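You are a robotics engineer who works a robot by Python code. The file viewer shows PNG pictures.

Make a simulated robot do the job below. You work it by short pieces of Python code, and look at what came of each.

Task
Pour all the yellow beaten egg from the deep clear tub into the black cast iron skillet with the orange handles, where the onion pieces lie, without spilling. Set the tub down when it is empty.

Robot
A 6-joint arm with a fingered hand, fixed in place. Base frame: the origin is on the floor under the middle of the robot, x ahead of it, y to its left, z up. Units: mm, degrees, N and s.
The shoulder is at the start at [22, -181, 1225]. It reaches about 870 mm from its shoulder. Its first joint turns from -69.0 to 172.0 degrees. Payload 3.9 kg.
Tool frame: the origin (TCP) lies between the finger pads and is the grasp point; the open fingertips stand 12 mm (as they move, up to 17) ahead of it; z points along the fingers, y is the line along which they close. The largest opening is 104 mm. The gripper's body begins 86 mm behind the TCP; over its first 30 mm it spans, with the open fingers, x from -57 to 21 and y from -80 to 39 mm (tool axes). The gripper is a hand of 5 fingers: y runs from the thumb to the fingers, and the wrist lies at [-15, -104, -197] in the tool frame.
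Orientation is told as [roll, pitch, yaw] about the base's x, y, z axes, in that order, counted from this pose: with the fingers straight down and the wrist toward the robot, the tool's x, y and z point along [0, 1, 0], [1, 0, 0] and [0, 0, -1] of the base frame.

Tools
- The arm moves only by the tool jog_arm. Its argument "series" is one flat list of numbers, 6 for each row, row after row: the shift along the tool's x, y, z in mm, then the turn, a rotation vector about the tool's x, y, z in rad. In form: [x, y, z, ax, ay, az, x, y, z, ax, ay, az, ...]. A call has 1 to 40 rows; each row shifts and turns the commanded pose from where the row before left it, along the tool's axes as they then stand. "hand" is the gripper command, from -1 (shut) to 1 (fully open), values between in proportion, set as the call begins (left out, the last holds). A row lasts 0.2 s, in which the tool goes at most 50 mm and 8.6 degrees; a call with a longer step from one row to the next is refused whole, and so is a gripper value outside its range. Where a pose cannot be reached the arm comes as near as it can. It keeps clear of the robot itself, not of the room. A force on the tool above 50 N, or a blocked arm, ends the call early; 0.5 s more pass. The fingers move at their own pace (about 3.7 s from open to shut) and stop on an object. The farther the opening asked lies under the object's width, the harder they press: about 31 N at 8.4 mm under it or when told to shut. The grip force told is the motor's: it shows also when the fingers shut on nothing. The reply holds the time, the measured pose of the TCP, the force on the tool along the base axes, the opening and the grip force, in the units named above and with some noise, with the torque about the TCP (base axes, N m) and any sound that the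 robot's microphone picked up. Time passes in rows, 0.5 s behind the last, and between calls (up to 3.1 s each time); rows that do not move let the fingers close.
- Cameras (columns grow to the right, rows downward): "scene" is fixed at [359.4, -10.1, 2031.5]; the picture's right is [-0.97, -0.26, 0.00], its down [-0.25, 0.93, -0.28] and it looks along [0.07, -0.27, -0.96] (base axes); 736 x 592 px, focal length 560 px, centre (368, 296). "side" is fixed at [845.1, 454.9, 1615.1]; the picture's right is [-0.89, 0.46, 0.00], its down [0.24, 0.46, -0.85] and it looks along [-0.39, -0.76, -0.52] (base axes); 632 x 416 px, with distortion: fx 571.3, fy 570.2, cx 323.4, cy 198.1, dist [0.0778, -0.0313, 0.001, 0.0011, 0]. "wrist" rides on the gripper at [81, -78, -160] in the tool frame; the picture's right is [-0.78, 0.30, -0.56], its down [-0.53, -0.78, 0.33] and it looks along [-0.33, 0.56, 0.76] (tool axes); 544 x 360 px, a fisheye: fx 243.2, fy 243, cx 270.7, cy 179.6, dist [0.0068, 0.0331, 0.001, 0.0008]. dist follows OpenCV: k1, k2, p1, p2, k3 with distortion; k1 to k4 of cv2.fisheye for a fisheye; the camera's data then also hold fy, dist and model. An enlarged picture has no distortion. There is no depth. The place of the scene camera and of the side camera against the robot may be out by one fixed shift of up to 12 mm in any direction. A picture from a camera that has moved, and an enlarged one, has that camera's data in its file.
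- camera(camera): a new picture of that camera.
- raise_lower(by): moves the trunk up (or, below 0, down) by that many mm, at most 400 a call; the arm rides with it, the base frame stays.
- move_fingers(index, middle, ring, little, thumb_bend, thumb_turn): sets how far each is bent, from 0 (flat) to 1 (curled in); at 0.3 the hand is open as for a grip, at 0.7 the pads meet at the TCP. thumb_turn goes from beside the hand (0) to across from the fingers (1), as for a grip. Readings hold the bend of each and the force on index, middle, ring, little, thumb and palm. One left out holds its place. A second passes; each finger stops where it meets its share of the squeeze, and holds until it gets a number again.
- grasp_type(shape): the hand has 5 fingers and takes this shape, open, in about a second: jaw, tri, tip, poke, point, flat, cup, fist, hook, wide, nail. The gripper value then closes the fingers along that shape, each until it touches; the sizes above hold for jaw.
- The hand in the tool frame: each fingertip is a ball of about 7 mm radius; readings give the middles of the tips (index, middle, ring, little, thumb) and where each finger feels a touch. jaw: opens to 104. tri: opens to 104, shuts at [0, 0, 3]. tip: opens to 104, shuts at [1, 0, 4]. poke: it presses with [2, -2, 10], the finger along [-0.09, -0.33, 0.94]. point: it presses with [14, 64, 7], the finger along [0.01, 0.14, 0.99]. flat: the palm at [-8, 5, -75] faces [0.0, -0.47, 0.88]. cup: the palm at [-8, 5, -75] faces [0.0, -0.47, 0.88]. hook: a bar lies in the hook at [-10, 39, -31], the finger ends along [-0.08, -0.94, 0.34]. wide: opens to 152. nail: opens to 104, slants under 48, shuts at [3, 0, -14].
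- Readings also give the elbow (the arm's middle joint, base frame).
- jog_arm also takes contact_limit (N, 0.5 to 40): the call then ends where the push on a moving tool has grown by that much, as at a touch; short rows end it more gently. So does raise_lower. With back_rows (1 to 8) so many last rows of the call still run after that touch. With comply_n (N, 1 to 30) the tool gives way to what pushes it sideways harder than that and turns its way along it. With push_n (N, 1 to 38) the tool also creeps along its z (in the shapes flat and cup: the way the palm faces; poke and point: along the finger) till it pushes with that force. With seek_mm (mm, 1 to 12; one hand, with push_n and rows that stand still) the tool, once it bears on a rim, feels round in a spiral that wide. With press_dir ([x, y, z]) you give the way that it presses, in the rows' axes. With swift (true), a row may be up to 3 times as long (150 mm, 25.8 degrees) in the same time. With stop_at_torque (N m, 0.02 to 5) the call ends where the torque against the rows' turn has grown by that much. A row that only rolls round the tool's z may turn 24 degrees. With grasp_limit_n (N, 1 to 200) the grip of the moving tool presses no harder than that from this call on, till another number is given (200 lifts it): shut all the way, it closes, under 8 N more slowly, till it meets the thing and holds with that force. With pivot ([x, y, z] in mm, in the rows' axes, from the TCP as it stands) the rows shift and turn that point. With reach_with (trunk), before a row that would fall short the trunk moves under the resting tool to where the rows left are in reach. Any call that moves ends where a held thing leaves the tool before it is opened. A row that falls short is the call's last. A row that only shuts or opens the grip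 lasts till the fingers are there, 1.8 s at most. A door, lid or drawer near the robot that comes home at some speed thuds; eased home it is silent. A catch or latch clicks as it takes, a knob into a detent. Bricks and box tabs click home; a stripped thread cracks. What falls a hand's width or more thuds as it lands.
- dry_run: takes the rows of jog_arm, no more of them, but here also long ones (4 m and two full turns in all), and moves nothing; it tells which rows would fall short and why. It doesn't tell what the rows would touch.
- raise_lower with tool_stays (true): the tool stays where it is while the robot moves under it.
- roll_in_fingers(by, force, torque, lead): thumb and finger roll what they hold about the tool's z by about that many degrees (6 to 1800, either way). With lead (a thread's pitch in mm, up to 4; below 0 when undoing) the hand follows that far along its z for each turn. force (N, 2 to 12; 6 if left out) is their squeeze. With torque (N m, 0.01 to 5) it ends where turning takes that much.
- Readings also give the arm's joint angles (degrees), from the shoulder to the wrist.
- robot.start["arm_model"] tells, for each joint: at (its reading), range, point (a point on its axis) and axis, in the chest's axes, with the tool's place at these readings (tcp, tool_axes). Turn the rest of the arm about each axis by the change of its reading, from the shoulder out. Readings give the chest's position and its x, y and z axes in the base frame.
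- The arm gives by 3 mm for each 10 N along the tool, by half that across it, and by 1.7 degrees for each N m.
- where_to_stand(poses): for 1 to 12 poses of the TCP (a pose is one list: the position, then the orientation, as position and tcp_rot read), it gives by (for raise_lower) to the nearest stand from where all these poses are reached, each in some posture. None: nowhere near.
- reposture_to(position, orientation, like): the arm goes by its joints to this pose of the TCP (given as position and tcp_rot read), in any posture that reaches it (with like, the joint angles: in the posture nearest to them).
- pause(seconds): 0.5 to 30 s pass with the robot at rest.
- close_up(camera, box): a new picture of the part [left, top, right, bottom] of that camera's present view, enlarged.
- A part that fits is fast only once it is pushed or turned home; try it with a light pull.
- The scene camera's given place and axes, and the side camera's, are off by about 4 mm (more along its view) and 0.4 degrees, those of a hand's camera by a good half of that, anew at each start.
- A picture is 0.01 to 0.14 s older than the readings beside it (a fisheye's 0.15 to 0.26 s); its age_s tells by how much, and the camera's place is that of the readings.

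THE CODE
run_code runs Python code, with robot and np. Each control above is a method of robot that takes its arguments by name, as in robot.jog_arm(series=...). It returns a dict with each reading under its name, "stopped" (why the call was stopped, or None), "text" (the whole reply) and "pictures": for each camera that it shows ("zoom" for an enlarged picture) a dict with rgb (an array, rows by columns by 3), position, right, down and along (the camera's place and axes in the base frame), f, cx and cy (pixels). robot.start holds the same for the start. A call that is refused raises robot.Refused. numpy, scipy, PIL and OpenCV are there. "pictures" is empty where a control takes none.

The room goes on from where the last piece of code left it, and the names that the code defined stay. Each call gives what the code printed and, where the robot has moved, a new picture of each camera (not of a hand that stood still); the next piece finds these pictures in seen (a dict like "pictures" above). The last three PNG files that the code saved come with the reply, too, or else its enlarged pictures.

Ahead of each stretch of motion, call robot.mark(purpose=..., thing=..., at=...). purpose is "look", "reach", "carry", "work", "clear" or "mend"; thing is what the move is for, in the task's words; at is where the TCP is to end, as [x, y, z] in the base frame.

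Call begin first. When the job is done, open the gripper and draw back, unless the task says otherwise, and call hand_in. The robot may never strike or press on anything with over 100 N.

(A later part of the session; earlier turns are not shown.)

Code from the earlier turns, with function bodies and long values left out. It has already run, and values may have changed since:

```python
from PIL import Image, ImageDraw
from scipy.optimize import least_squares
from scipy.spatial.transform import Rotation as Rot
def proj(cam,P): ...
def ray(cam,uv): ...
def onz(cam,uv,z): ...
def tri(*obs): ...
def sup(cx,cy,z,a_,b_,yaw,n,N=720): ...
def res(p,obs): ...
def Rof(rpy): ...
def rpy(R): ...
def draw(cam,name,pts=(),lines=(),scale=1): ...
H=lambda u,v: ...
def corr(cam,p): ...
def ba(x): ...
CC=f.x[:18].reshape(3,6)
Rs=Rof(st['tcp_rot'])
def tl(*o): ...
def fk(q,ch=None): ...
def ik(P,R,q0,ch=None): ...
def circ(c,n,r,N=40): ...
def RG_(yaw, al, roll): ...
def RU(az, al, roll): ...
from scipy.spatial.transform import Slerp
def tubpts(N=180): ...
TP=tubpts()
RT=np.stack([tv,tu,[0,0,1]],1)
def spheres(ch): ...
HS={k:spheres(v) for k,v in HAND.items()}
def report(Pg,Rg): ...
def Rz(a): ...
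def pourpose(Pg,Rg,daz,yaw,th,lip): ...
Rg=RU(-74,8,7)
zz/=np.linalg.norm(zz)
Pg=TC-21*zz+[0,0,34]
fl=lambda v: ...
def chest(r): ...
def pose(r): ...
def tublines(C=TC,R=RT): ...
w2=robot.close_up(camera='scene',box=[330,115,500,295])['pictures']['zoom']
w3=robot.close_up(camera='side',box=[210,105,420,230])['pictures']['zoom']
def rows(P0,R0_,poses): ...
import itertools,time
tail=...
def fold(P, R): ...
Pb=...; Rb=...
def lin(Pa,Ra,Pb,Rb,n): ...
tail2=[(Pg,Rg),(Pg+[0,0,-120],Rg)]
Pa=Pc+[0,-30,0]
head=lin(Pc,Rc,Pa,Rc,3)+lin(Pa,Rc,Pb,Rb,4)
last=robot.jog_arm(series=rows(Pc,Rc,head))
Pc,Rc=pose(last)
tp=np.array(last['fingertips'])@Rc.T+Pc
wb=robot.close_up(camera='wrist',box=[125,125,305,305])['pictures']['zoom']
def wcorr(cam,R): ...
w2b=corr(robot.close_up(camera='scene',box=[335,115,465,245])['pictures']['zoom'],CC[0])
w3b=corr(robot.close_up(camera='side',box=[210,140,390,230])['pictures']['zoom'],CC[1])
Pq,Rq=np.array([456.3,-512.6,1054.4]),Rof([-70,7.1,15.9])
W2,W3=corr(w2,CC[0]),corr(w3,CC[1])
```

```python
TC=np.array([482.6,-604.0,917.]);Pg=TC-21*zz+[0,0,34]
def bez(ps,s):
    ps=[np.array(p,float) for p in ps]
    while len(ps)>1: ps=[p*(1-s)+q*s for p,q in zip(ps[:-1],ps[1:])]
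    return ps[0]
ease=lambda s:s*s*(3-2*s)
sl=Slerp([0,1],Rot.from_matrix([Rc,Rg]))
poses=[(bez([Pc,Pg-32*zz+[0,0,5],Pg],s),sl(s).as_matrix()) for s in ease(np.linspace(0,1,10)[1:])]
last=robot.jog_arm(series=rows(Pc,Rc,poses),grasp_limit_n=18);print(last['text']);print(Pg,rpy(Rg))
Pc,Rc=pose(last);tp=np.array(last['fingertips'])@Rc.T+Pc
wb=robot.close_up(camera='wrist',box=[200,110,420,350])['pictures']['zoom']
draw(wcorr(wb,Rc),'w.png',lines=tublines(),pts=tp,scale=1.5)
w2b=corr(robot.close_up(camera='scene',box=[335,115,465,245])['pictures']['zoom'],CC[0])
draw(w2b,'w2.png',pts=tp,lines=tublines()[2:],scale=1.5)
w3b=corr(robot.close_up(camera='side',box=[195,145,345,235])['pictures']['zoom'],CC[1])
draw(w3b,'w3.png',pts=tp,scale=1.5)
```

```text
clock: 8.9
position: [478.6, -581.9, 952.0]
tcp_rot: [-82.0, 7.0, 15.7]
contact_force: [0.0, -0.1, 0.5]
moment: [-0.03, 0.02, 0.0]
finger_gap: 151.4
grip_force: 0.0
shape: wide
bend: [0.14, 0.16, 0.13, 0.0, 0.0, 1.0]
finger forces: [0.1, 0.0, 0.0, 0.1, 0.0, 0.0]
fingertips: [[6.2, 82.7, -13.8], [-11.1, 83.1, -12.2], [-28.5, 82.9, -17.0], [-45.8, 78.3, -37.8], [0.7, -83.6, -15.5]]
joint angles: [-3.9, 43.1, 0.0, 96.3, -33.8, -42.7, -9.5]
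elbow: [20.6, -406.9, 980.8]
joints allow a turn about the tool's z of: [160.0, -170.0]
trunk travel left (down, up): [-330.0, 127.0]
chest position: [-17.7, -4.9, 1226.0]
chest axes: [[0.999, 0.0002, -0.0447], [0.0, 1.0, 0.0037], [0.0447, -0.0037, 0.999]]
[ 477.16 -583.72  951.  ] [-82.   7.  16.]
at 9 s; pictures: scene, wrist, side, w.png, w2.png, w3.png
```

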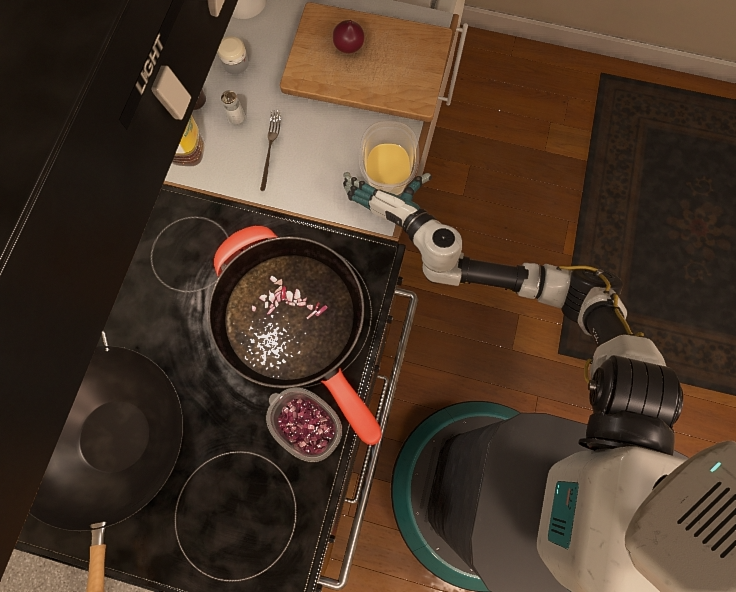

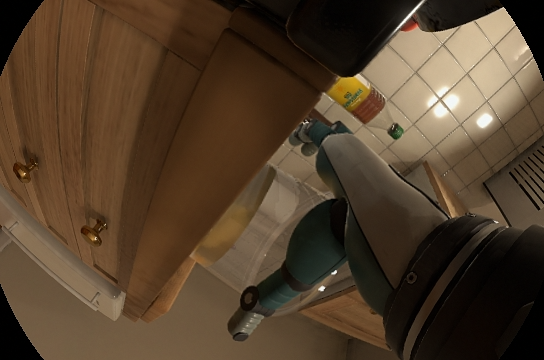

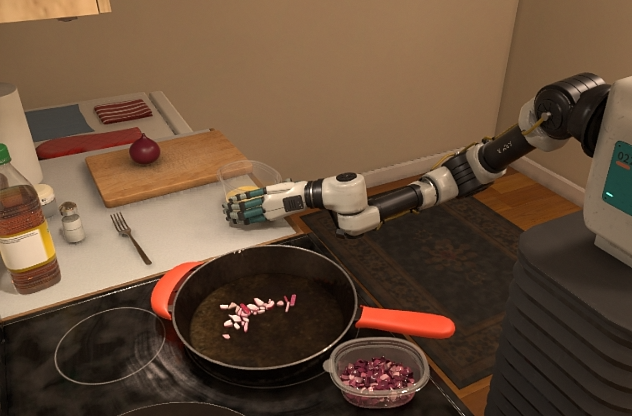

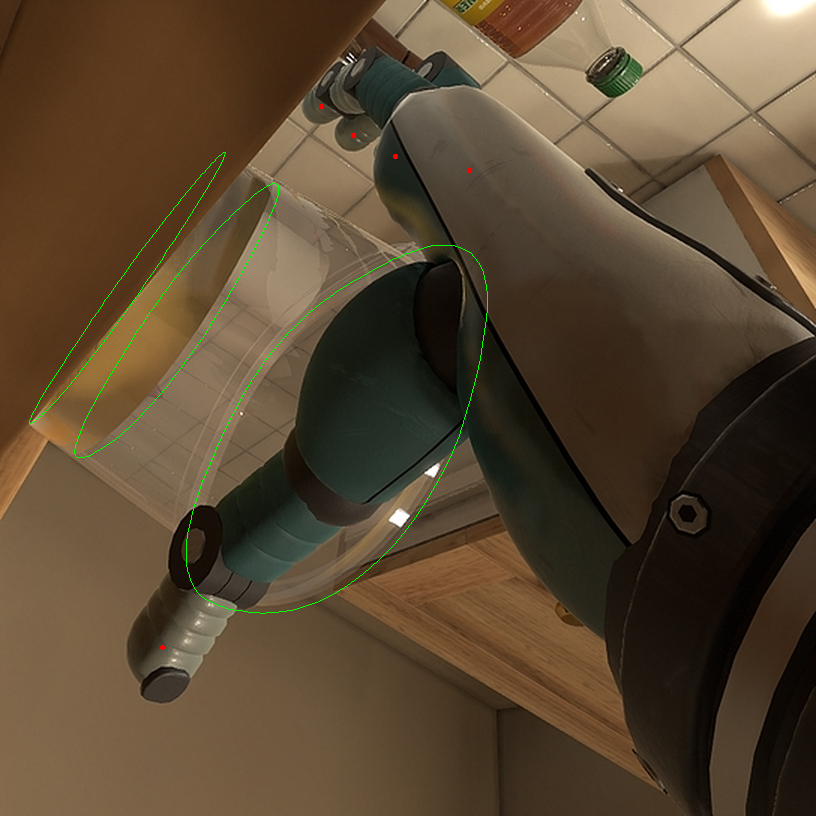

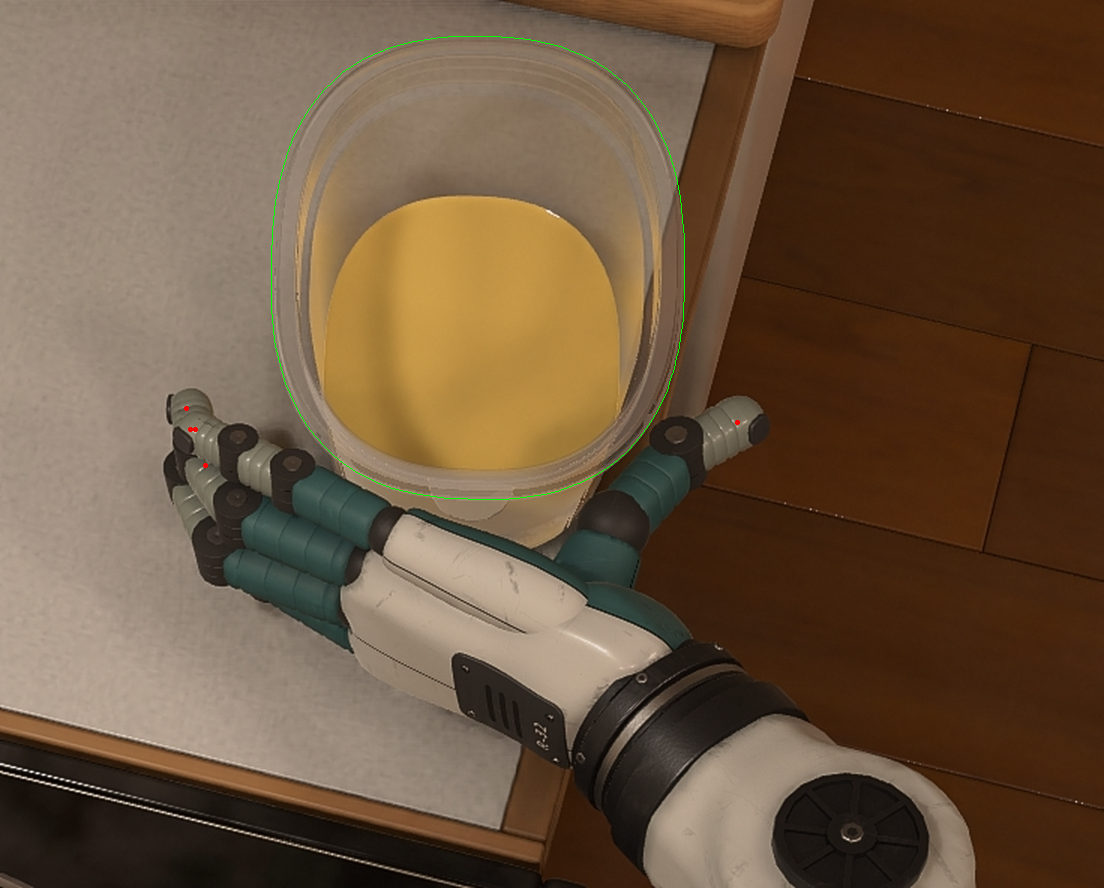

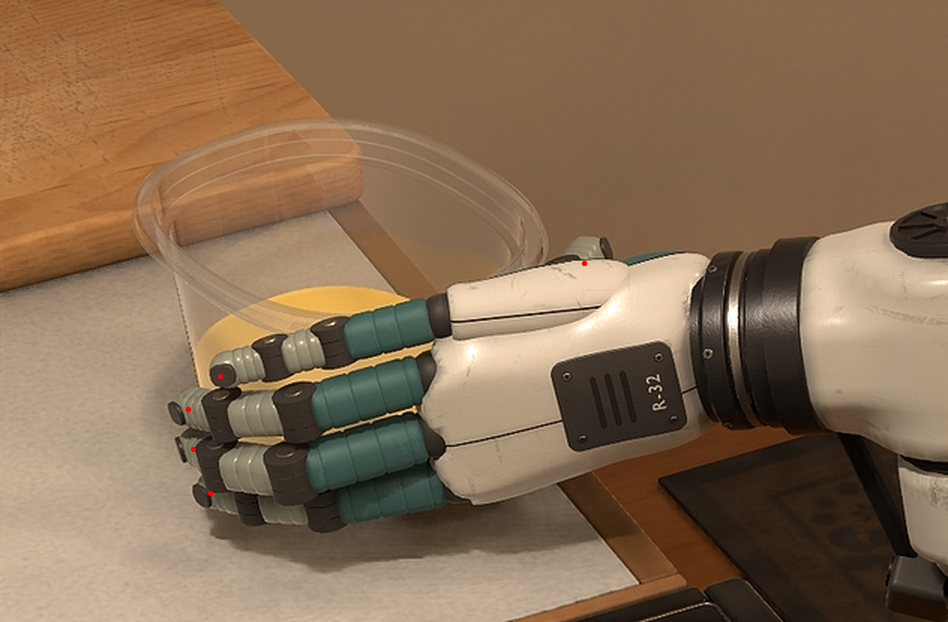

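```python
last=robot.move_fingers(index=0.42,middle=0.42,ring=0.42,thumb_bend=0.42);print(last['text'])
last=robot.pause(seconds=0.5);print(last['text'])
def looks(sbox=(335,115,465,245),dbox=(195,145,345,235),wbox=(200,110,420,350),lines=None):
    Pc,Rc=pose(last);tp=np.array(last['fingertips'])@Rc.T+Pc
    L=tublines() if lines is None else lines
    w=wcorr(robot.close_up(camera='wrist',box=list(wbox))['pictures']['zoom'],Rc)
    s=corr(robot.close_up(camera='scene',box=list(sbox))['pictures']['zoom'],CC[0])
    d=corr(robot.close_up(camera='side',box=list(dbox))['pictures']['zoom'],CC[1])
    for c,n in((w,'w.png'),(s,'s.png'),(d,'d.png')):draw(c,n,pts=tp,lines=L,scale=1.5)
    return w,s,d
V=looks()
```

```text
clock: 10.2
position: [478.5, -581.8, 951.8]
tcp_rot: [-81.9, 7.0, 15.7]
contact_force: [0.2, 0.4, 0.1]
mean force: [-0.02, -0.01, 0.0]
moment: [-0.03, -0.04, -0.01]
finger_gap: 102.0
grip_force: 1.4
shape: fingers
bend: [0.32, 0.31, 0.33, 0.0, 0.12, 1.0]
finger forces: [0.0, 0.1, 1.5, 0.1, 1.4, 0.0]
fingertips: [[6.7, 59.0, 0.4], [-11.4, 59.4, -0.8], [-27.7, 56.2, -3.3], [-45.8, 78.3, -37.8], [-17.5, -54.8, -1.0]]
touch: [-, -, [-28.8, 50.3, -1.2], -, [-19.7, -49.7, 0.1]]
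joint angles: [-3.9, 43.1, 0.0, 96.3, -33.8, -42.7, -9.5]
elbow: [20.6, -406.9, 980.8]
trunk travel left (down, up): [-330.0, 127.0]
chest position: [-17.8, -4.9, 1226.0]
chest axes: [[0.999, 0.0002, -0.0446], [0.0, 1.0, 0.0037], [0.0446, -0.0037, 0.999]]
clock: 10.7
position: [478.6, -581.9, 951.6]
tcp_rot: [-81.9, 7.0, 15.7]
contact_force: [0.0, 0.8, 0.0]
mean force: [-0.04, 0.06, -0.24]
moment: [0.04, -0.05, 0.03]
finger_gap: 97.1
grip_force: 6.2
shape: fingers
bend: [0.37, 0.36, 0.37, 0.0, 0.38, 1.0]
finger forces: [2.1, 3.3, 1.0, 0.1, 6.3, 0.0]
fingertips: [[7.3, 50.5, 3.7], [-10.5, 50.7, 3.0], [-27.4, 52.2, -1.4], [-45.8, 78.3, -37.8], [-21.3, -58.6, -3.1]]
touch: [[6.7, 45.8, 4.3], [-11.2, 45.5, 4.3], [-28.8, 46.0, -0.5], -, [-22.0, -51.9, -2.5]]
joint angles: [-4.0, 43.1, 0.0, 96.3, -33.9, -42.7, -9.4]
elbow: [20.6, -406.9, 980.8]
trunk travel left (down, up): [-330.0, 127.0]
chest position: [-17.7, -5.0, 1226.0]
chest axes: [[0.999, 0.0002, -0.0447], [0.0, 1.0, 0.0038], [0.0447, -0.0038, 0.999]]
at 11 s; pictures: scene, wrist, side, w.png, s.png, d.png
```

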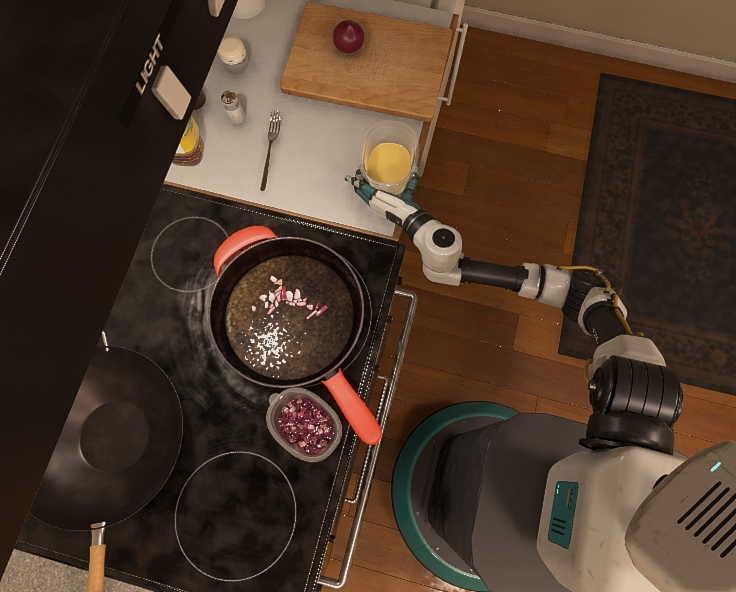

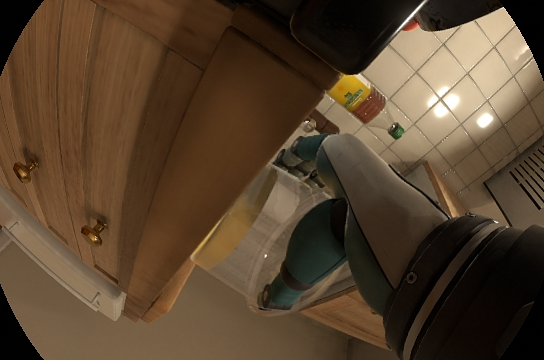

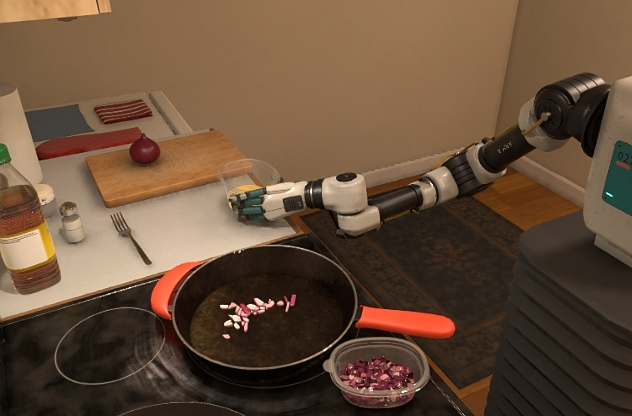

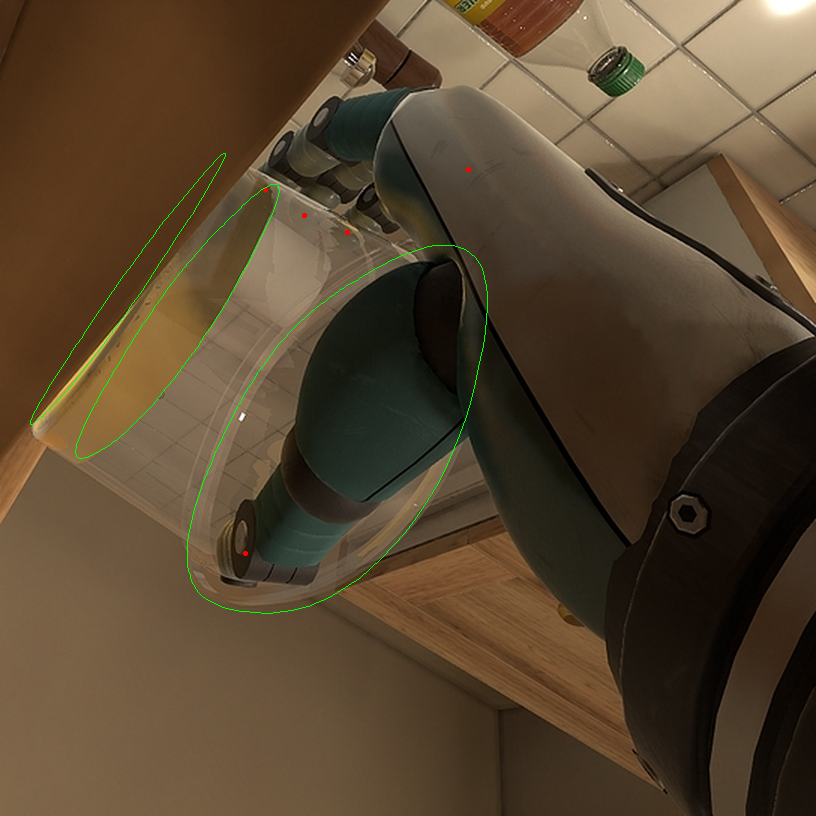

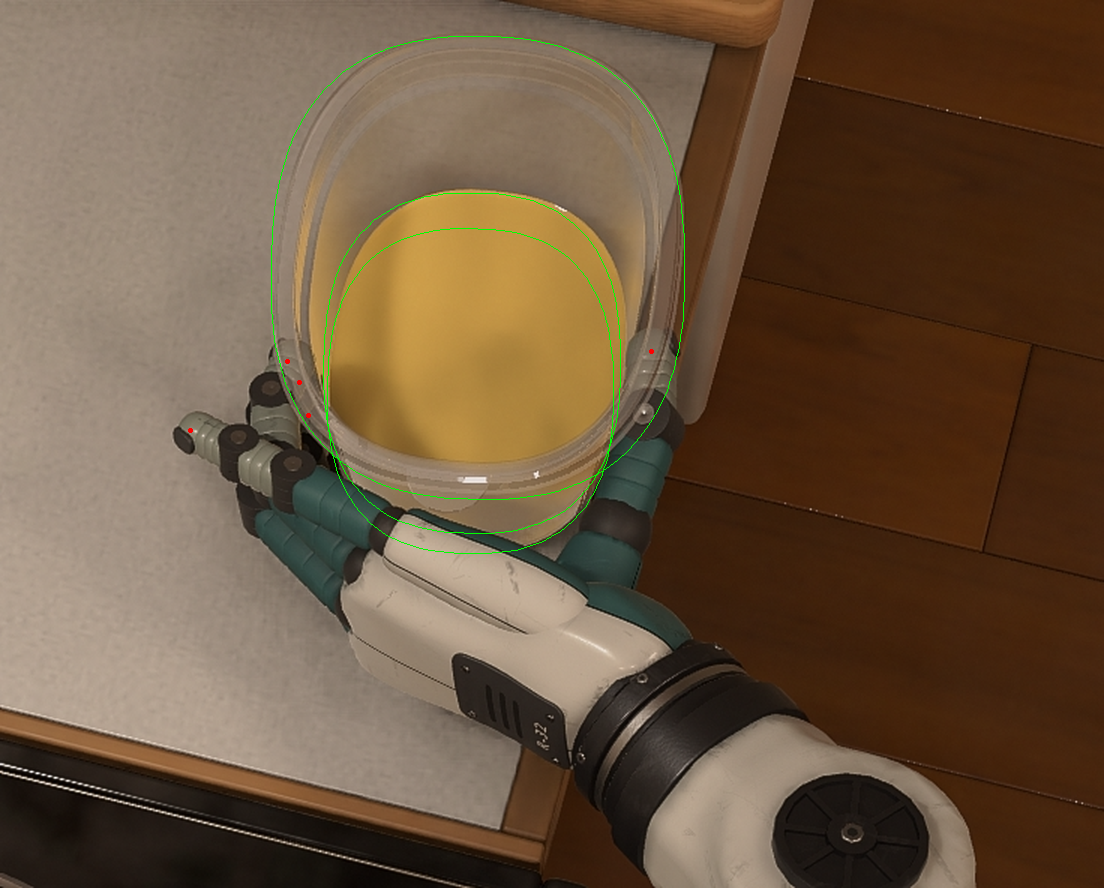

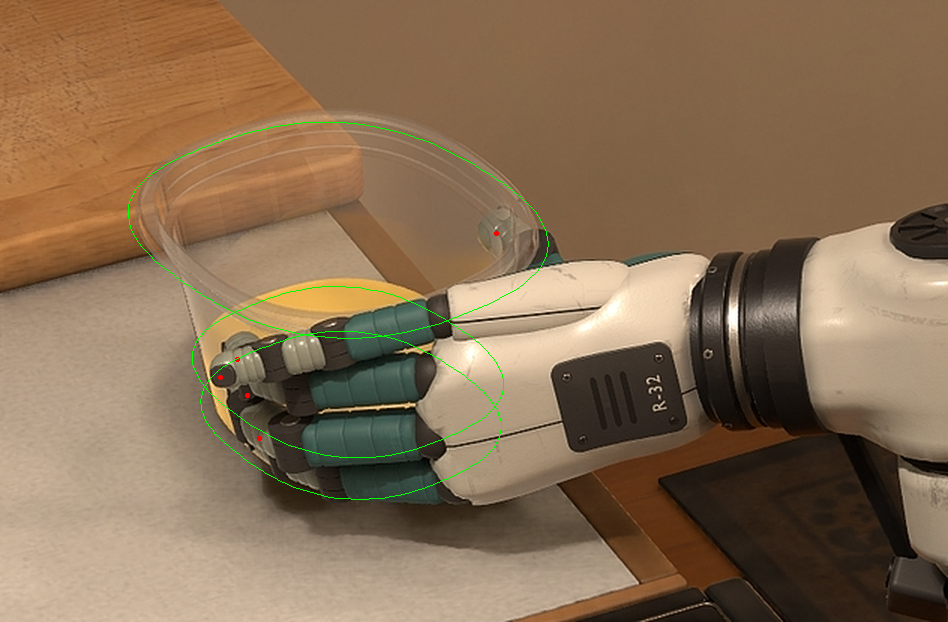

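```python
last=robot.move_fingers(index=0.5,middle=0.49,ring=0.54,thumb_bend=0.5);print(last['text'])
V=looks()
```

```text
clock: 11.7
position: [478.6, -581.9, 951.6]
tcp_rot: [-82.0, 7.1, 15.7]
contact_force: [0.1, -0.3, 0.1]
mean force: [-0.17, 0.5, -0.01]
moment: [-0.03, 0.0, -0.02]
finger_gap: 93.7
grip_force: 13.3
shape: fingers
bend: [0.4, 0.4, 0.42, 0.0, 0.34, 1.0]
finger forces: [2.9, 4.7, 5.8, 0.0, 13.6, 0.1]
fingertips: [[7.0, 46.4, 4.2], [-10.7, 46.3, 3.2], [-28.8, 44.0, -1.0], [-45.8, 78.3, -37.8], [-16.2, -60.1, -0.8]]
touch: [[7.0, 40.8, 5.1], [-10.7, 41.1, 4.8], [-29.1, 39.9, -0.9], -, [-16.3, -54.6, -4.6]]
joint angles: [-3.9, 43.1, 0.0, 96.3, -33.8, -42.8, -9.7]
elbow: [20.6, -406.9, 980.8]
trunk travel left (down, up): [-330.0, 127.0]
chest position: [-17.6, -4.9, 1225.9]
chest axes: [[0.999, 0.0002, -0.0448], [0.0, 1.0, 0.0037], [0.0448, -0.0037, 0.999]]
at 12 s; pictures: scene, wrist, side, w.png, s.png, d.png
```

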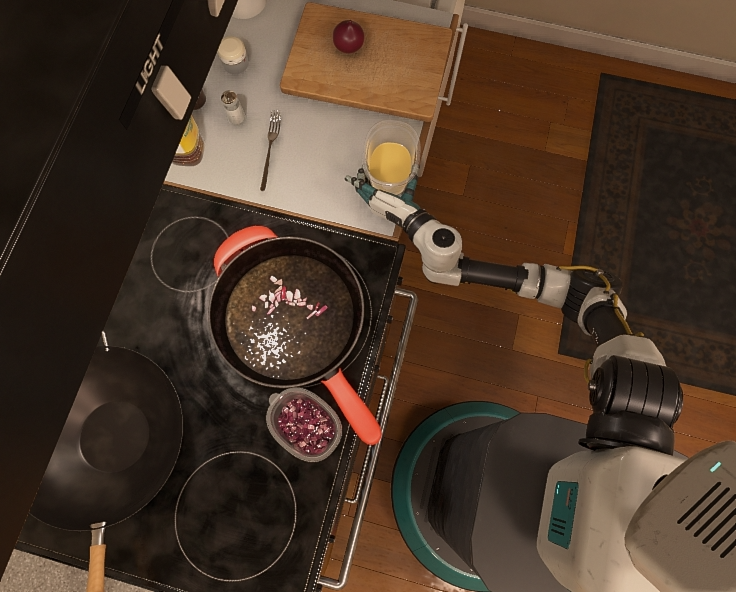

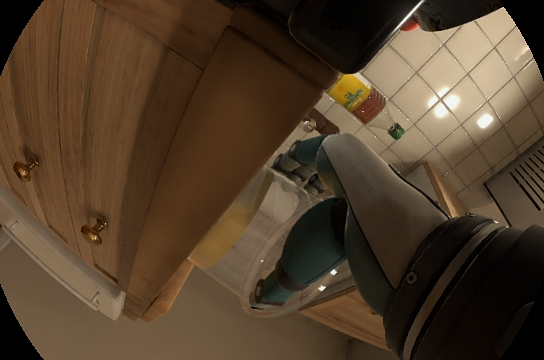

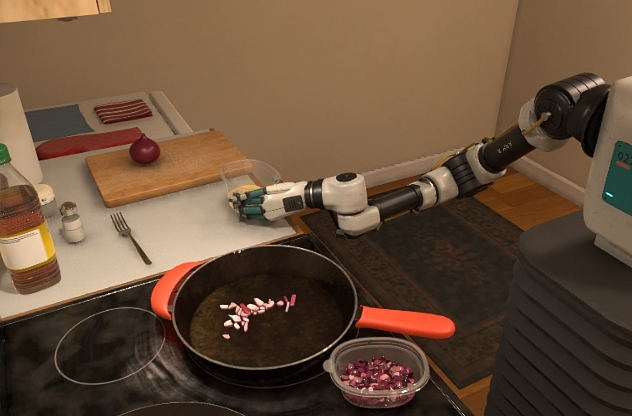

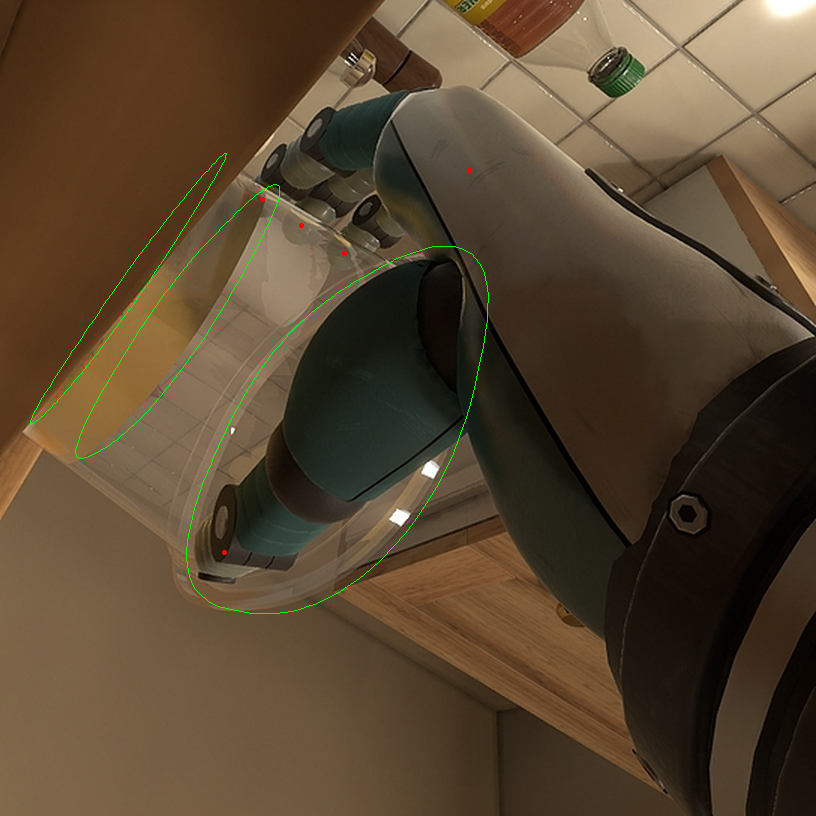

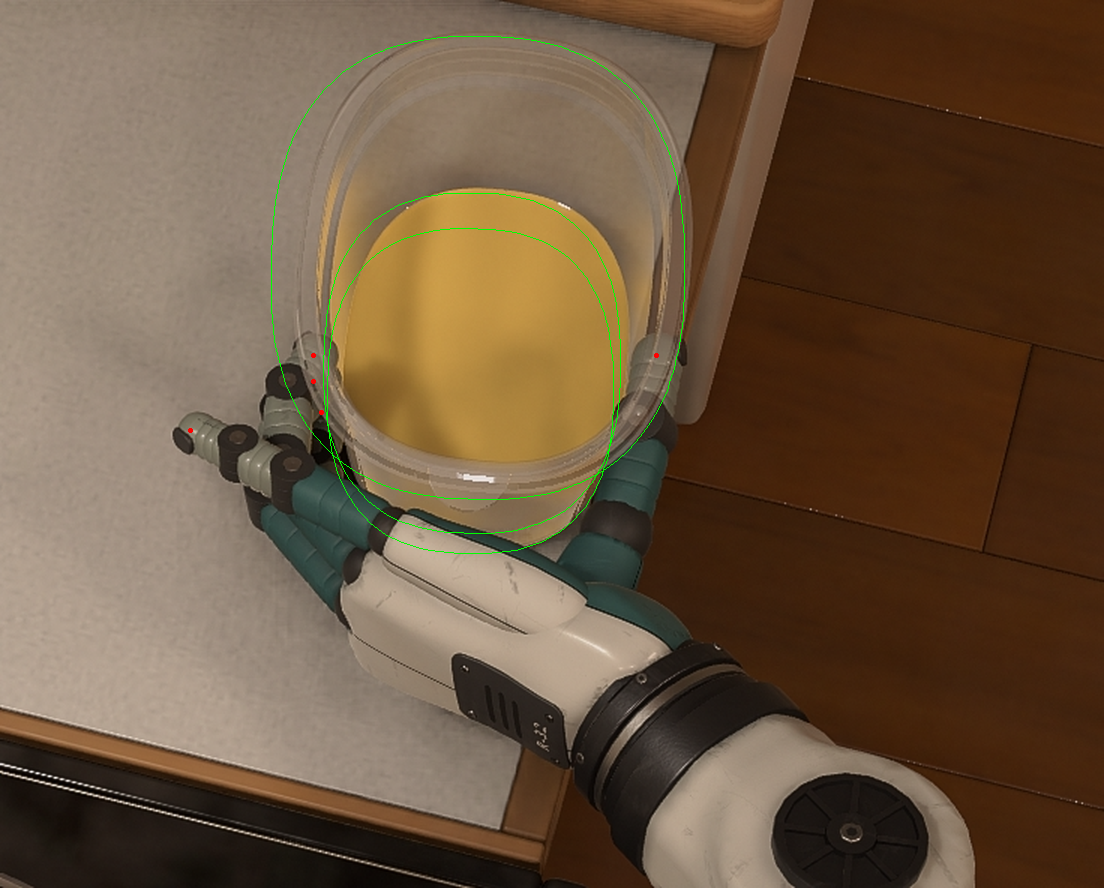

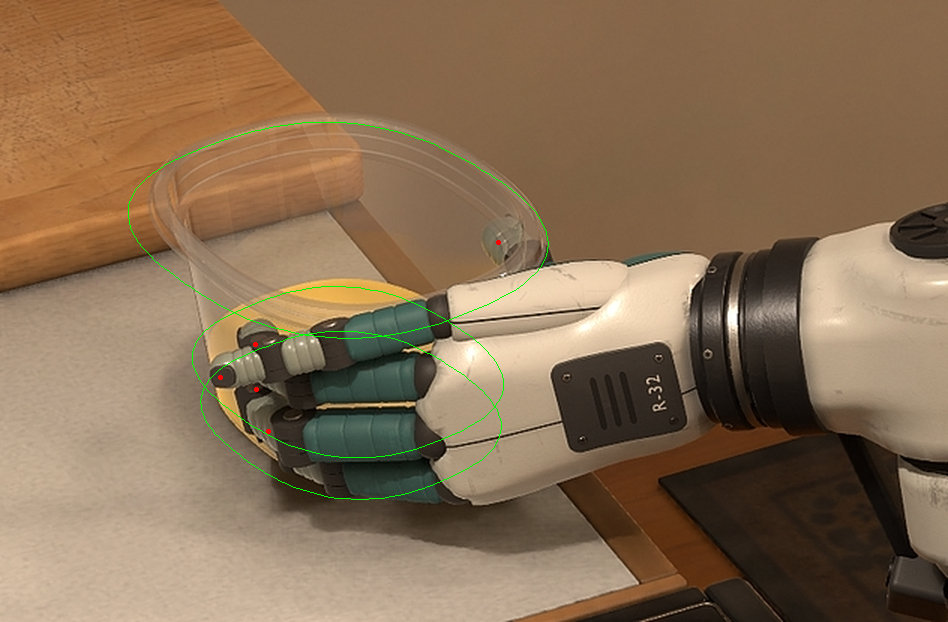

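```python
Pg1,Rg1=pose(last);CH=chest(last);qg1=np.array(last['joint angles'])
def fit_tub(obs,C0,Rt0):
    def r(x):
        Rt=Rot.from_rotvec(x[3:6]).as_matrix()@Rt0
        Pn=sup(0,0,77.5,x[6],78.2,0,2.5,2000)@Rt.T+C0+x[:3];out=[]
        for cam,pts in obs:
            q=proj(cam,Pn);sc=np.linalg.norm(Pn.mean(0)-cam['position'])/cam['f']
            for u in np.array(pts)/1.5:
                i=np.linalg.norm(q-u,axis=1).argmin();t=q[(i+1)%len(q)]-q[i-1];t/=np.linalg.norm(t);e=u-q[i]
                out.append((t[0]*e[1]-t[1]*e[0])*sc)
        return np.r_[out,x[3:6]*5]
    f=least_squares(r,[.1,.1,.1,.01,.01,.01,61.],diff_step=1e-3)
    print(f.x[:3],np.degrees(f.x[3:6]),f.x[6],np.std(f.fun))
    return C0+f.x[:3],Rot.from_rotvec(f.x[3:6]).as_matrix()@Rt0
TC1,RT1=fit_tub([(V[1],[(495,35),(400,53),(335,125),(305,220),(296,320),(600,62),(665,135),(692,240),(685,340),(655,420),(590,468),(400,475)]),(V[2],[(150,190),(180,148),(250,123),(330,114),(420,130),(500,170),(548,235),(175,255),(240,303)])],TC,RT)
TC0=TC.copy()
DAZ=-122
d=np.array([np.cos(np.radians(DAZ)),np.sin(np.radians(DAZ)),0])
rim=sup(0,0,80,58,74,0,2.5)@RT1.T+TC1;LIP0=rim[(rim@d).argmax()];print(LIP0,(LIP0-Pg1)@Rg1)
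TPt=((TP@RT1.T+TC1)-Pg1)@Rg1
def pp(yaw,th,lip):
    W=Rz(yaw)@Rot.from_rotvec(np.cross([0,0,1],d)*np.radians(th)).as_matrix()
    return np.array(lip)+W@(Pg1-LIP0),W@Rg1
ALLS=np.vstack(list(HS.values())+[[[80,-80,-172,28]],[[-15,-70,-150,40]],[[-15,-104,-197,55]]])
OBST=np.vstack([sup(591,-239,974,152,152,0,2,200),np.linspace([480,-135,985],[360,-40,990],30),sup(493,-35,970,75,75,0,2,60)])
def check(poses,q,ch=None,every=1):
    for i,(P,R) in enumerate(poses):
        q,e=ik(P,R,q,ch);T=TPt[::7]@R.T+P;S=ALLS[:,:3]@R.T+P
        if i%every==0 or i==len(poses)-1:
            print(i,P.round(),q.round(),round(e,1),'tub low %.0f'%T[:,2].min(),'tub-pan %.0f'%np.linalg.norm(T[:,None]-OBST,axis=2).min(),'hand-pan %.0f'%(np.linalg.norm(S[:,None]-OBST,axis=2)-ALLS[:,3:]).min(),'fold %.0f'%(fold(P,R)+14))
    return q
YAW=58;LXY=[600,-262]
lipz=lambda th:np.interp(th,[0,30,55,75,95,140],[1085,1058,1028,1010,1003,1003])
Pl=Pg1+[8,4,70]
Pe,Re=pp(YAW,30,[*LXY,lipz(30)])
sl=Slerp([0,1],Rot.from_matrix([Rg1,Re]))
carry=[(bez([Pl,Pl+[50,60,35],Pe+[30,-130,0],Pe],s),sl(s**1.5).as_matrix()) for s in ease(np.linspace(0,1,23)[1:])]
q=check([(Pl,Rg1)]+carry,qg1,every=2)
pour=[pp(YAW,th,[*LXY,lipz(th)]) for th in range(40,141,10)]
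q=check(pour,q)
print(robot.dry_run(series=rows(Pg1,Rg1,[(Pl,Rg1)]+carry+pour))['text'])
```

```text
[-8.32 -2.27  1.63] [-0.2   2.44 -0.7 ] 58.53996126813538 1.2748505407410395
[ 452.42 -674.01  999.84] [-52.63 -55.7   74.99]
0 [ 487. -578. 1022.] [ -1.  49.   0. 104. -22. -51. -17.] 0.0 tub low 987 tub-pan 170 hand-pan 121 fold 33
2 [ 490. -573. 1024.] [  0.  48.   0. 104. -22. -51. -19.] 0.0 tub low 989 tub-pan 165 hand-pan 117 fold 36
4 [ 499. -559. 1030.] [  3.  45.   0. 106. -20. -52. -24.] 0.0 tub low 995 tub-pan 149 hand-pan 105 fold 41
6 [ 511. -532. 1038.] [  6.  41.   0. 109. -17. -54. -31.] 0.0 tub low 1001 tub-pan 121 hand-pan 88 fold 47
8 [ 524. -490. 1046.] [  9.  35.   0. 113. -12. -56. -39.] 0.0 tub low 1005 tub-pan 83 hand-pan 73 fold 54
10 [ 535. -436. 1052.] [ 12.  29.   0. 119.  -7. -59. -48.] 0.0 tub low 1007 tub-pan 51 hand-pan 63 fold 62
12 [ 541. -374. 1057.] [ 14.  21.   0. 124.  -0. -63. -57.] 0.0 tub low 1007 tub-pan 40 hand-pan 80 fold 70
14 [ 544. -312. 1060.] [ 16.  14.   0. 129.   7. -67. -63.] 0.0 tub low 1004 tub-pan 32 hand-pan 75 fold 79
16 [ 542. -258. 1062.] [ 16.   9.   0. 132.  14. -70. -68.] 0.0 tub low 1001 tub-pan 71 hand-pan 84 fold 87
18 [ 537. -216. 1062.] [ 15.   7.   0. 134.  22. -71. -70.] 0.0 tub low 998 tub-pan 76 hand-pan 94 fold 93
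20 [ 533. -190. 1062.] [ 15.   6.   0. 135.  28. -71. -70.] 0.0 tub low 996 tub-pan 70 hand-pan 91 fold 97
22 [ 531. -180. 1062.] [ 15.   7.   0. 136.  30. -71. -70.] 0.0 tub low 995 tub-pan 66 hand-pan 90 fold 98
0 [ 532. -182. 1068.] [ 16.  13.   0. 135.  36. -69. -57.] 0.0 tub low 993 tub-pan 71 hand-pan 93 fold 91
1 [ 534. -187. 1073.] [ 16.  20.   0. 133.  42. -65. -45.] 0.0 tub low 992 tub-pan 74 hand-pan 95 fold 85
2 [ 538. -195. 1079.] [ 17.  27.   0. 131.  48. -59. -34.] 0.0 tub low 995 tub-pan 79 hand-pan 96 fold 80
3 [ 542. -205. 1084.] [ 17.  34.   0. 128.  55. -53. -25.] 0.0 tub low 999 tub-pan 84 hand-pan 98 fold 77
4 [ 548. -217. 1090.] [ 17.  39.   0. 125.  63. -48. -18.] 0.0 tub low 1003 tub-pan 92 hand-pan 102 fold 76
5 [ 555. -230. 1097.] [ 18.  44.   0. 121.  72. -43. -13.] 0.0 tub low 1000 tub-pan 98 hand-pan 106 fold 77
6 [ 562. -245. 1102.] [ 19.  48.   0. 116.  81. -39. -10.] 0.0 tub low 998 tub-pan 99 hand-pan 111 fold 82
7 [ 570. -261. 1106.] [ 21.  50.   0. 111.  91. -37.  -9.] 0.0 tub low 999 tub-pan 96 hand-pan 114 fold 89
8 [ 578. -277. 1107.] [ 22.  51.   0. 105. 101. -37.  -9.] 0.0 tub low 999 tub-pan 91 hand-pan 116 fold 99
9 [ 586. -294. 1104.] [ 23.  51.   0.  99. 110. -38.  -8.] 0.0 tub low 999 tub-pan 85 hand-pan 113 fold 111
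10 [ 593. -309. 1099.] [ 25.  50.   0.  92. 117. -39.  -8.] 0.0 tub low 1000 tub-pan 78 hand-pan 103 fold 126
every row is in reach
fingertips at the last pose, as now bent (base frame): [[628.0, -308.0, 1128.0], [635.0, -318.0, 1115.0], [640.0, -330.0, 1101.0], [661.0, -375.0, 1120.0], [550.0, -309.0, 1052.0]]
at 12 s; pictures: scene, wrist, side
```

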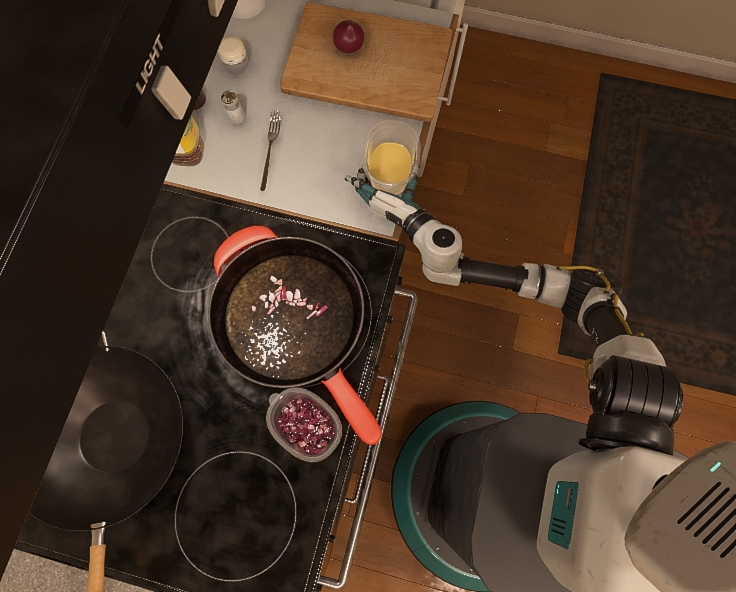

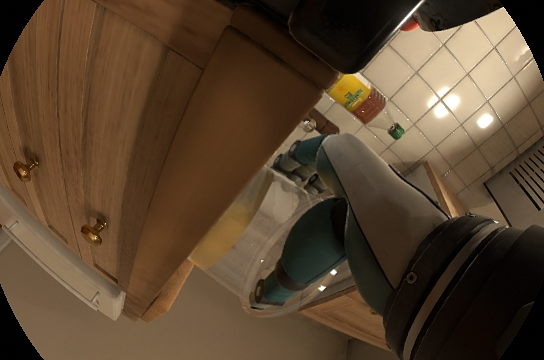

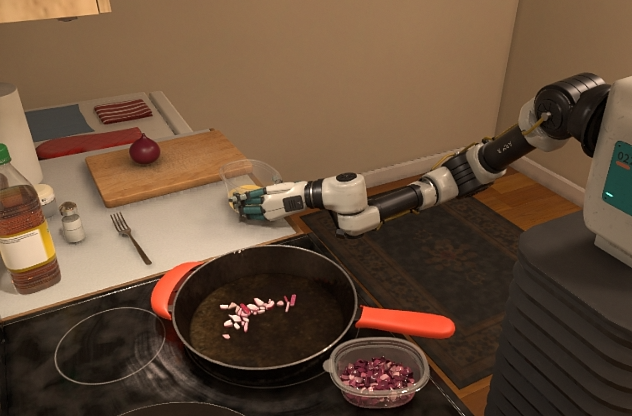

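```python
robot.mark(purpose='carry',thing='deep clear tub with the beaten egg',at=fl(Pe))
lift=[(Pg1+(Pl-Pg1)*s,Rg1) for s in ease(np.linspace(0,1,8)[1:])]
last=robot.jog_arm(series=rows(Pg1,Rg1,lift));print(last['text'])
def heldlines():
    P,R=pose(last);W=R@Rg1.T
    return tublines(P+W@(TC1-Pg1),W@RT1)[::2]
V=looks(sbox=(330,95,465,235),dbox=(190,120,345,225),lines=heldlines())
```

```text
clock: 13.5
position: [486.9, -579.6, 1020.6]
tcp_rot: [-82.2, 7.0, 15.8]
contact_force: [-0.2, -0.4, -1.9]
moment: [0.05, 0.0, -0.02]
finger_gap: 93.7
grip_force: 14.3
shape: fingers
bend: [0.4, 0.4, 0.42, 0.0, 0.34, 1.0]
finger forces: [3.5, 4.7, 5.3, 0.1, 14.2, 0.1]
fingertips: [[7.0, 46.4, 4.2], [-10.7, 46.3, 3.2], [-28.8, 44.0, -1.0], [-45.8, 78.3, -37.8], [-16.2, -60.1, -0.8]]
touch: [[6.9, 40.8, 5.0], [-10.8, 40.8, 5.5], [-28.1, 40.0, 1.5], -, [-16.6, -54.2, -5.2]]
joint angles: [-0.6, 48.7, 0.0, 104.6, -22.3, -51.4, -18.0]
elbow: [40.6, -432.3, 1007.9]
joints allow a turn about the tool's z of: [180.0, -150.0]
trunk travel left (down, up): [-330.0, 127.0]
chest position: [-17.5, -5.2, 1226.0]
chest axes: [[0.999, 0.0002, -0.0449], [0.0, 1.0, 0.004], [0.0449, -0.004, 0.999]]
at 13 s; pictures: scene, wrist, side, w.png, s.png, d.png
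```

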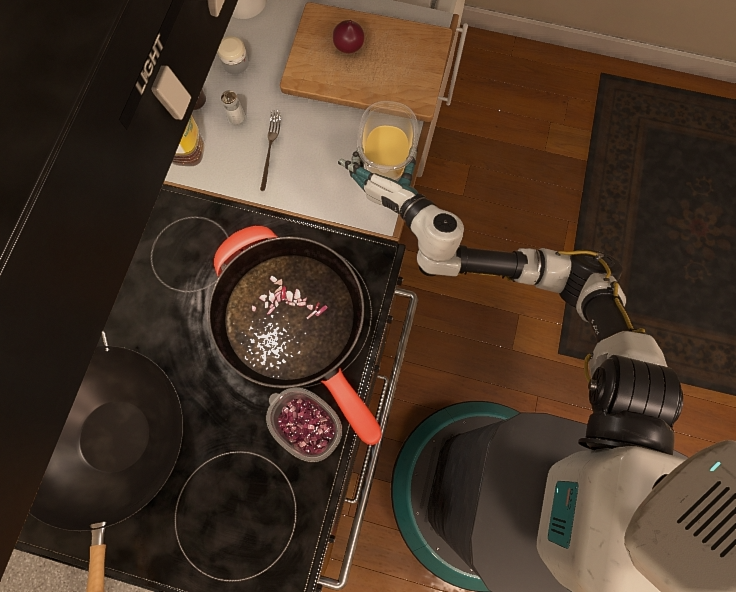

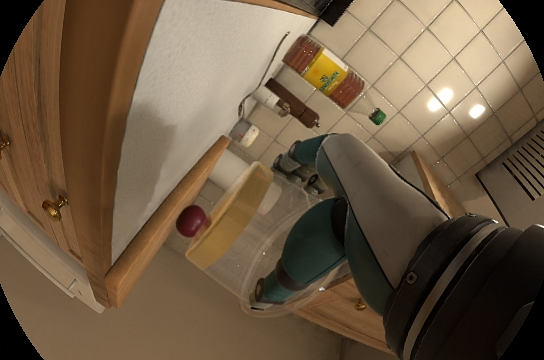

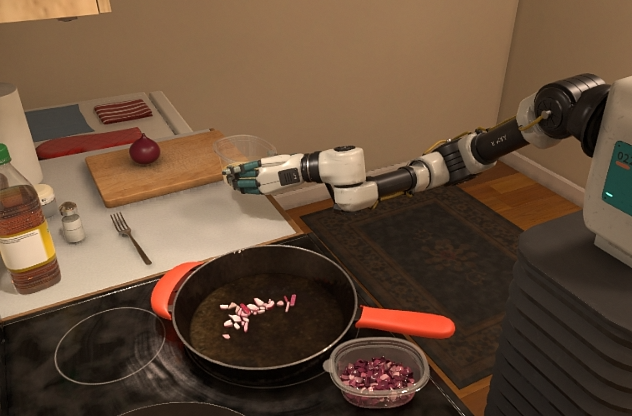

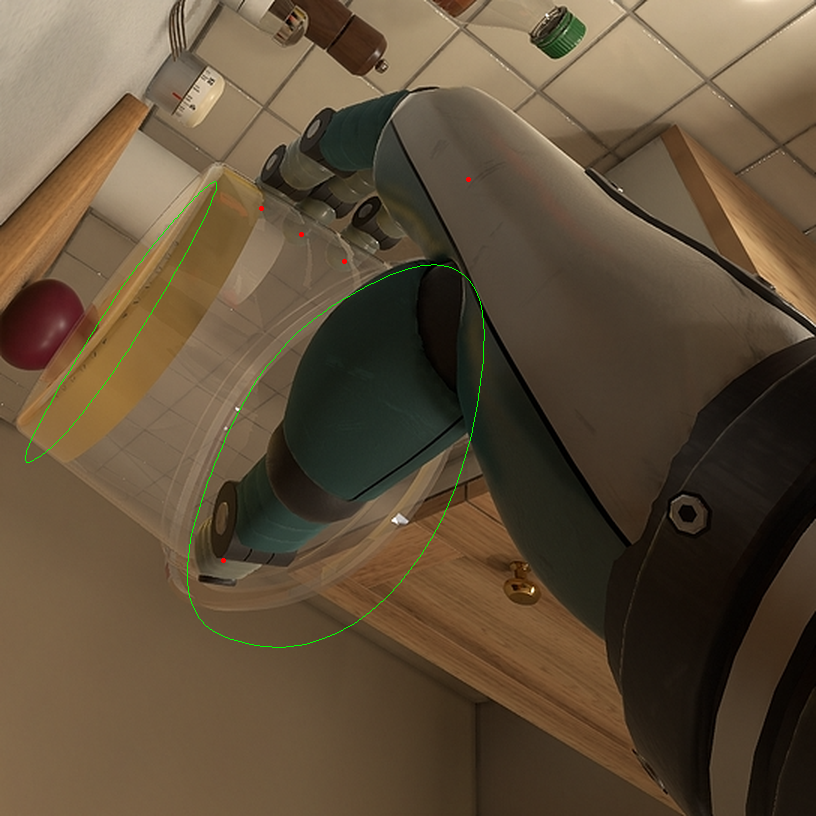

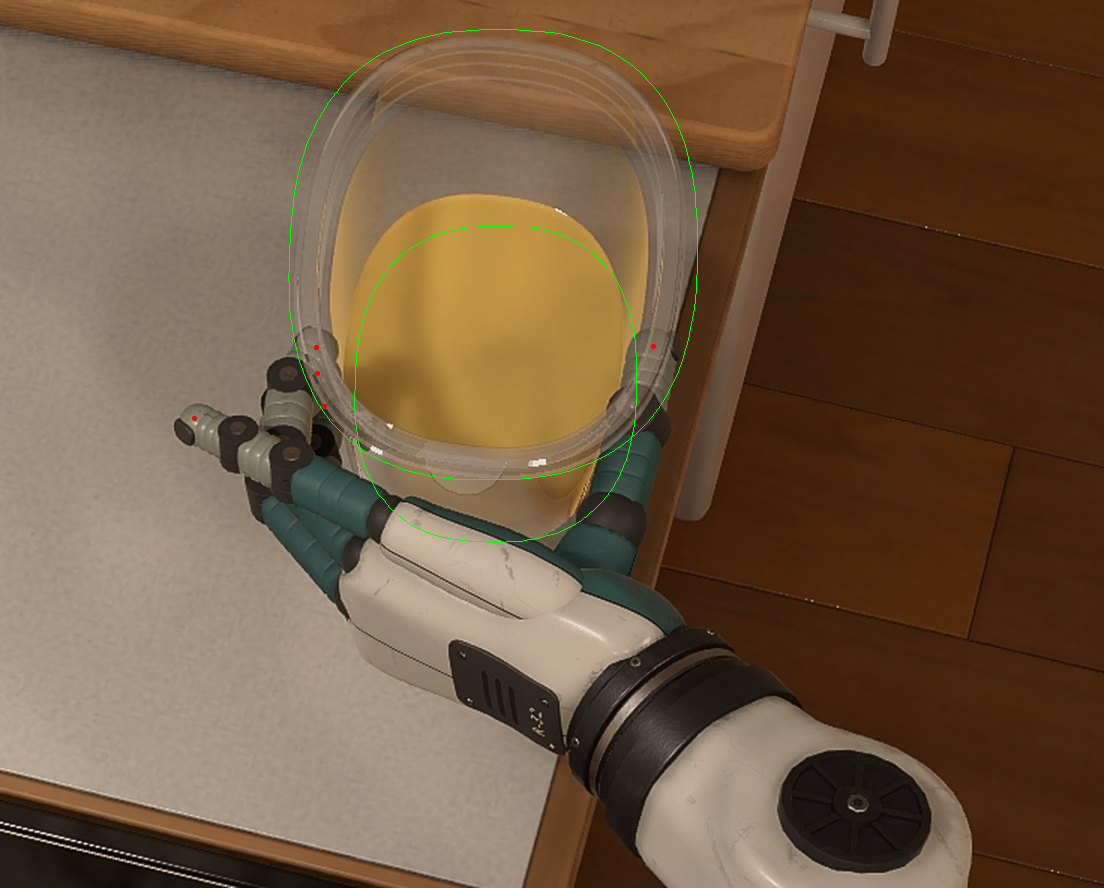

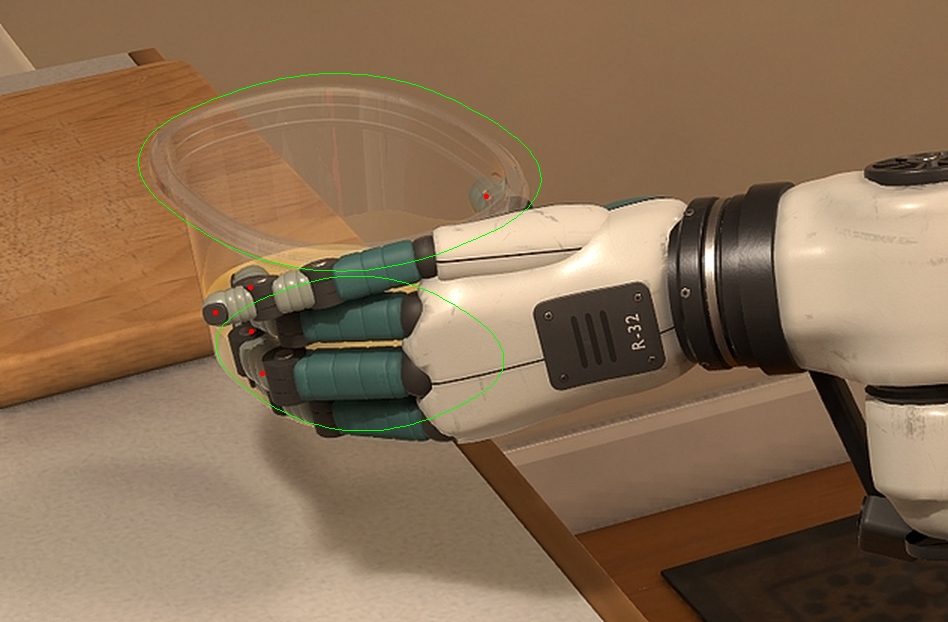

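```python
def rawz():
    return [robot.close_up(camera=c,box=list(b))['pictures']['zoom'] for c,b in (('wrist',(180,130,380,340)),('side',(190,120,345,225)),('scene',(330,95,465,235)))]
Va=rawz()
last=robot.pause(seconds=1.0);print(last['text'])
Vb=rawz()
for i in range(3):
    ga=Va[i]['rgb'].mean(2);gb=Vb[i]['rgb'].mean(2)
    im=np.clip(np.stack([ga,gb,gb],2)*1.5,0,255).astype(np.uint8)
    Image.fromarray(im).resize((im.shape[1]*2,im.shape[0]*2),Image.LANCZOS).save(f'c{i}.png')
```

```text
clock: 14.5
position: [486.9, -579.6, 1020.3]
tcp_rot: [-82.2, 6.9, 15.8]
contact_force: [0.4, -0.1, -1.4]
mean force: [0.0, -0.12, -1.83]
moment: [0.04, 0.0, -0.01]
finger_gap: 93.7
grip_force: 13.5
shape: fingers
bend: [0.4, 0.4, 0.42, 0.0, 0.34, 1.0]
finger forces: [3.6, 4.6, 5.6, 0.1, 14.2, 0.0]
fingertips: [[7.0, 46.4, 4.2], [-10.7, 46.3, 3.2], [-28.8, 44.0, -1.0], [-45.8, 78.3, -37.8], [-16.2, -60.1, -0.8]]
touch: [[7.1, 40.9, 5.0], [-11.2, 41.1, 4.7], [-29.8, 40.2, 1.2], -, [-15.9, -53.6, -4.6]]
joint angles: [-0.6, 48.6, 0.0, 104.5, -22.4, -51.4, -17.9]
elbow: [36.6, -428.3, 1005.2]
trunk travel left (down, up): [-330.0, 127.0]
chest position: [-17.4, -5.3, 1226.0]
chest axes: [[0.999, 0.0002, -0.0449], [0.0, 1.0, 0.004], [0.0449, -0.004, 0.999]]
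at 14 s; pictures: scene, wrist, side, c0.png, c1.png, c2.png
```

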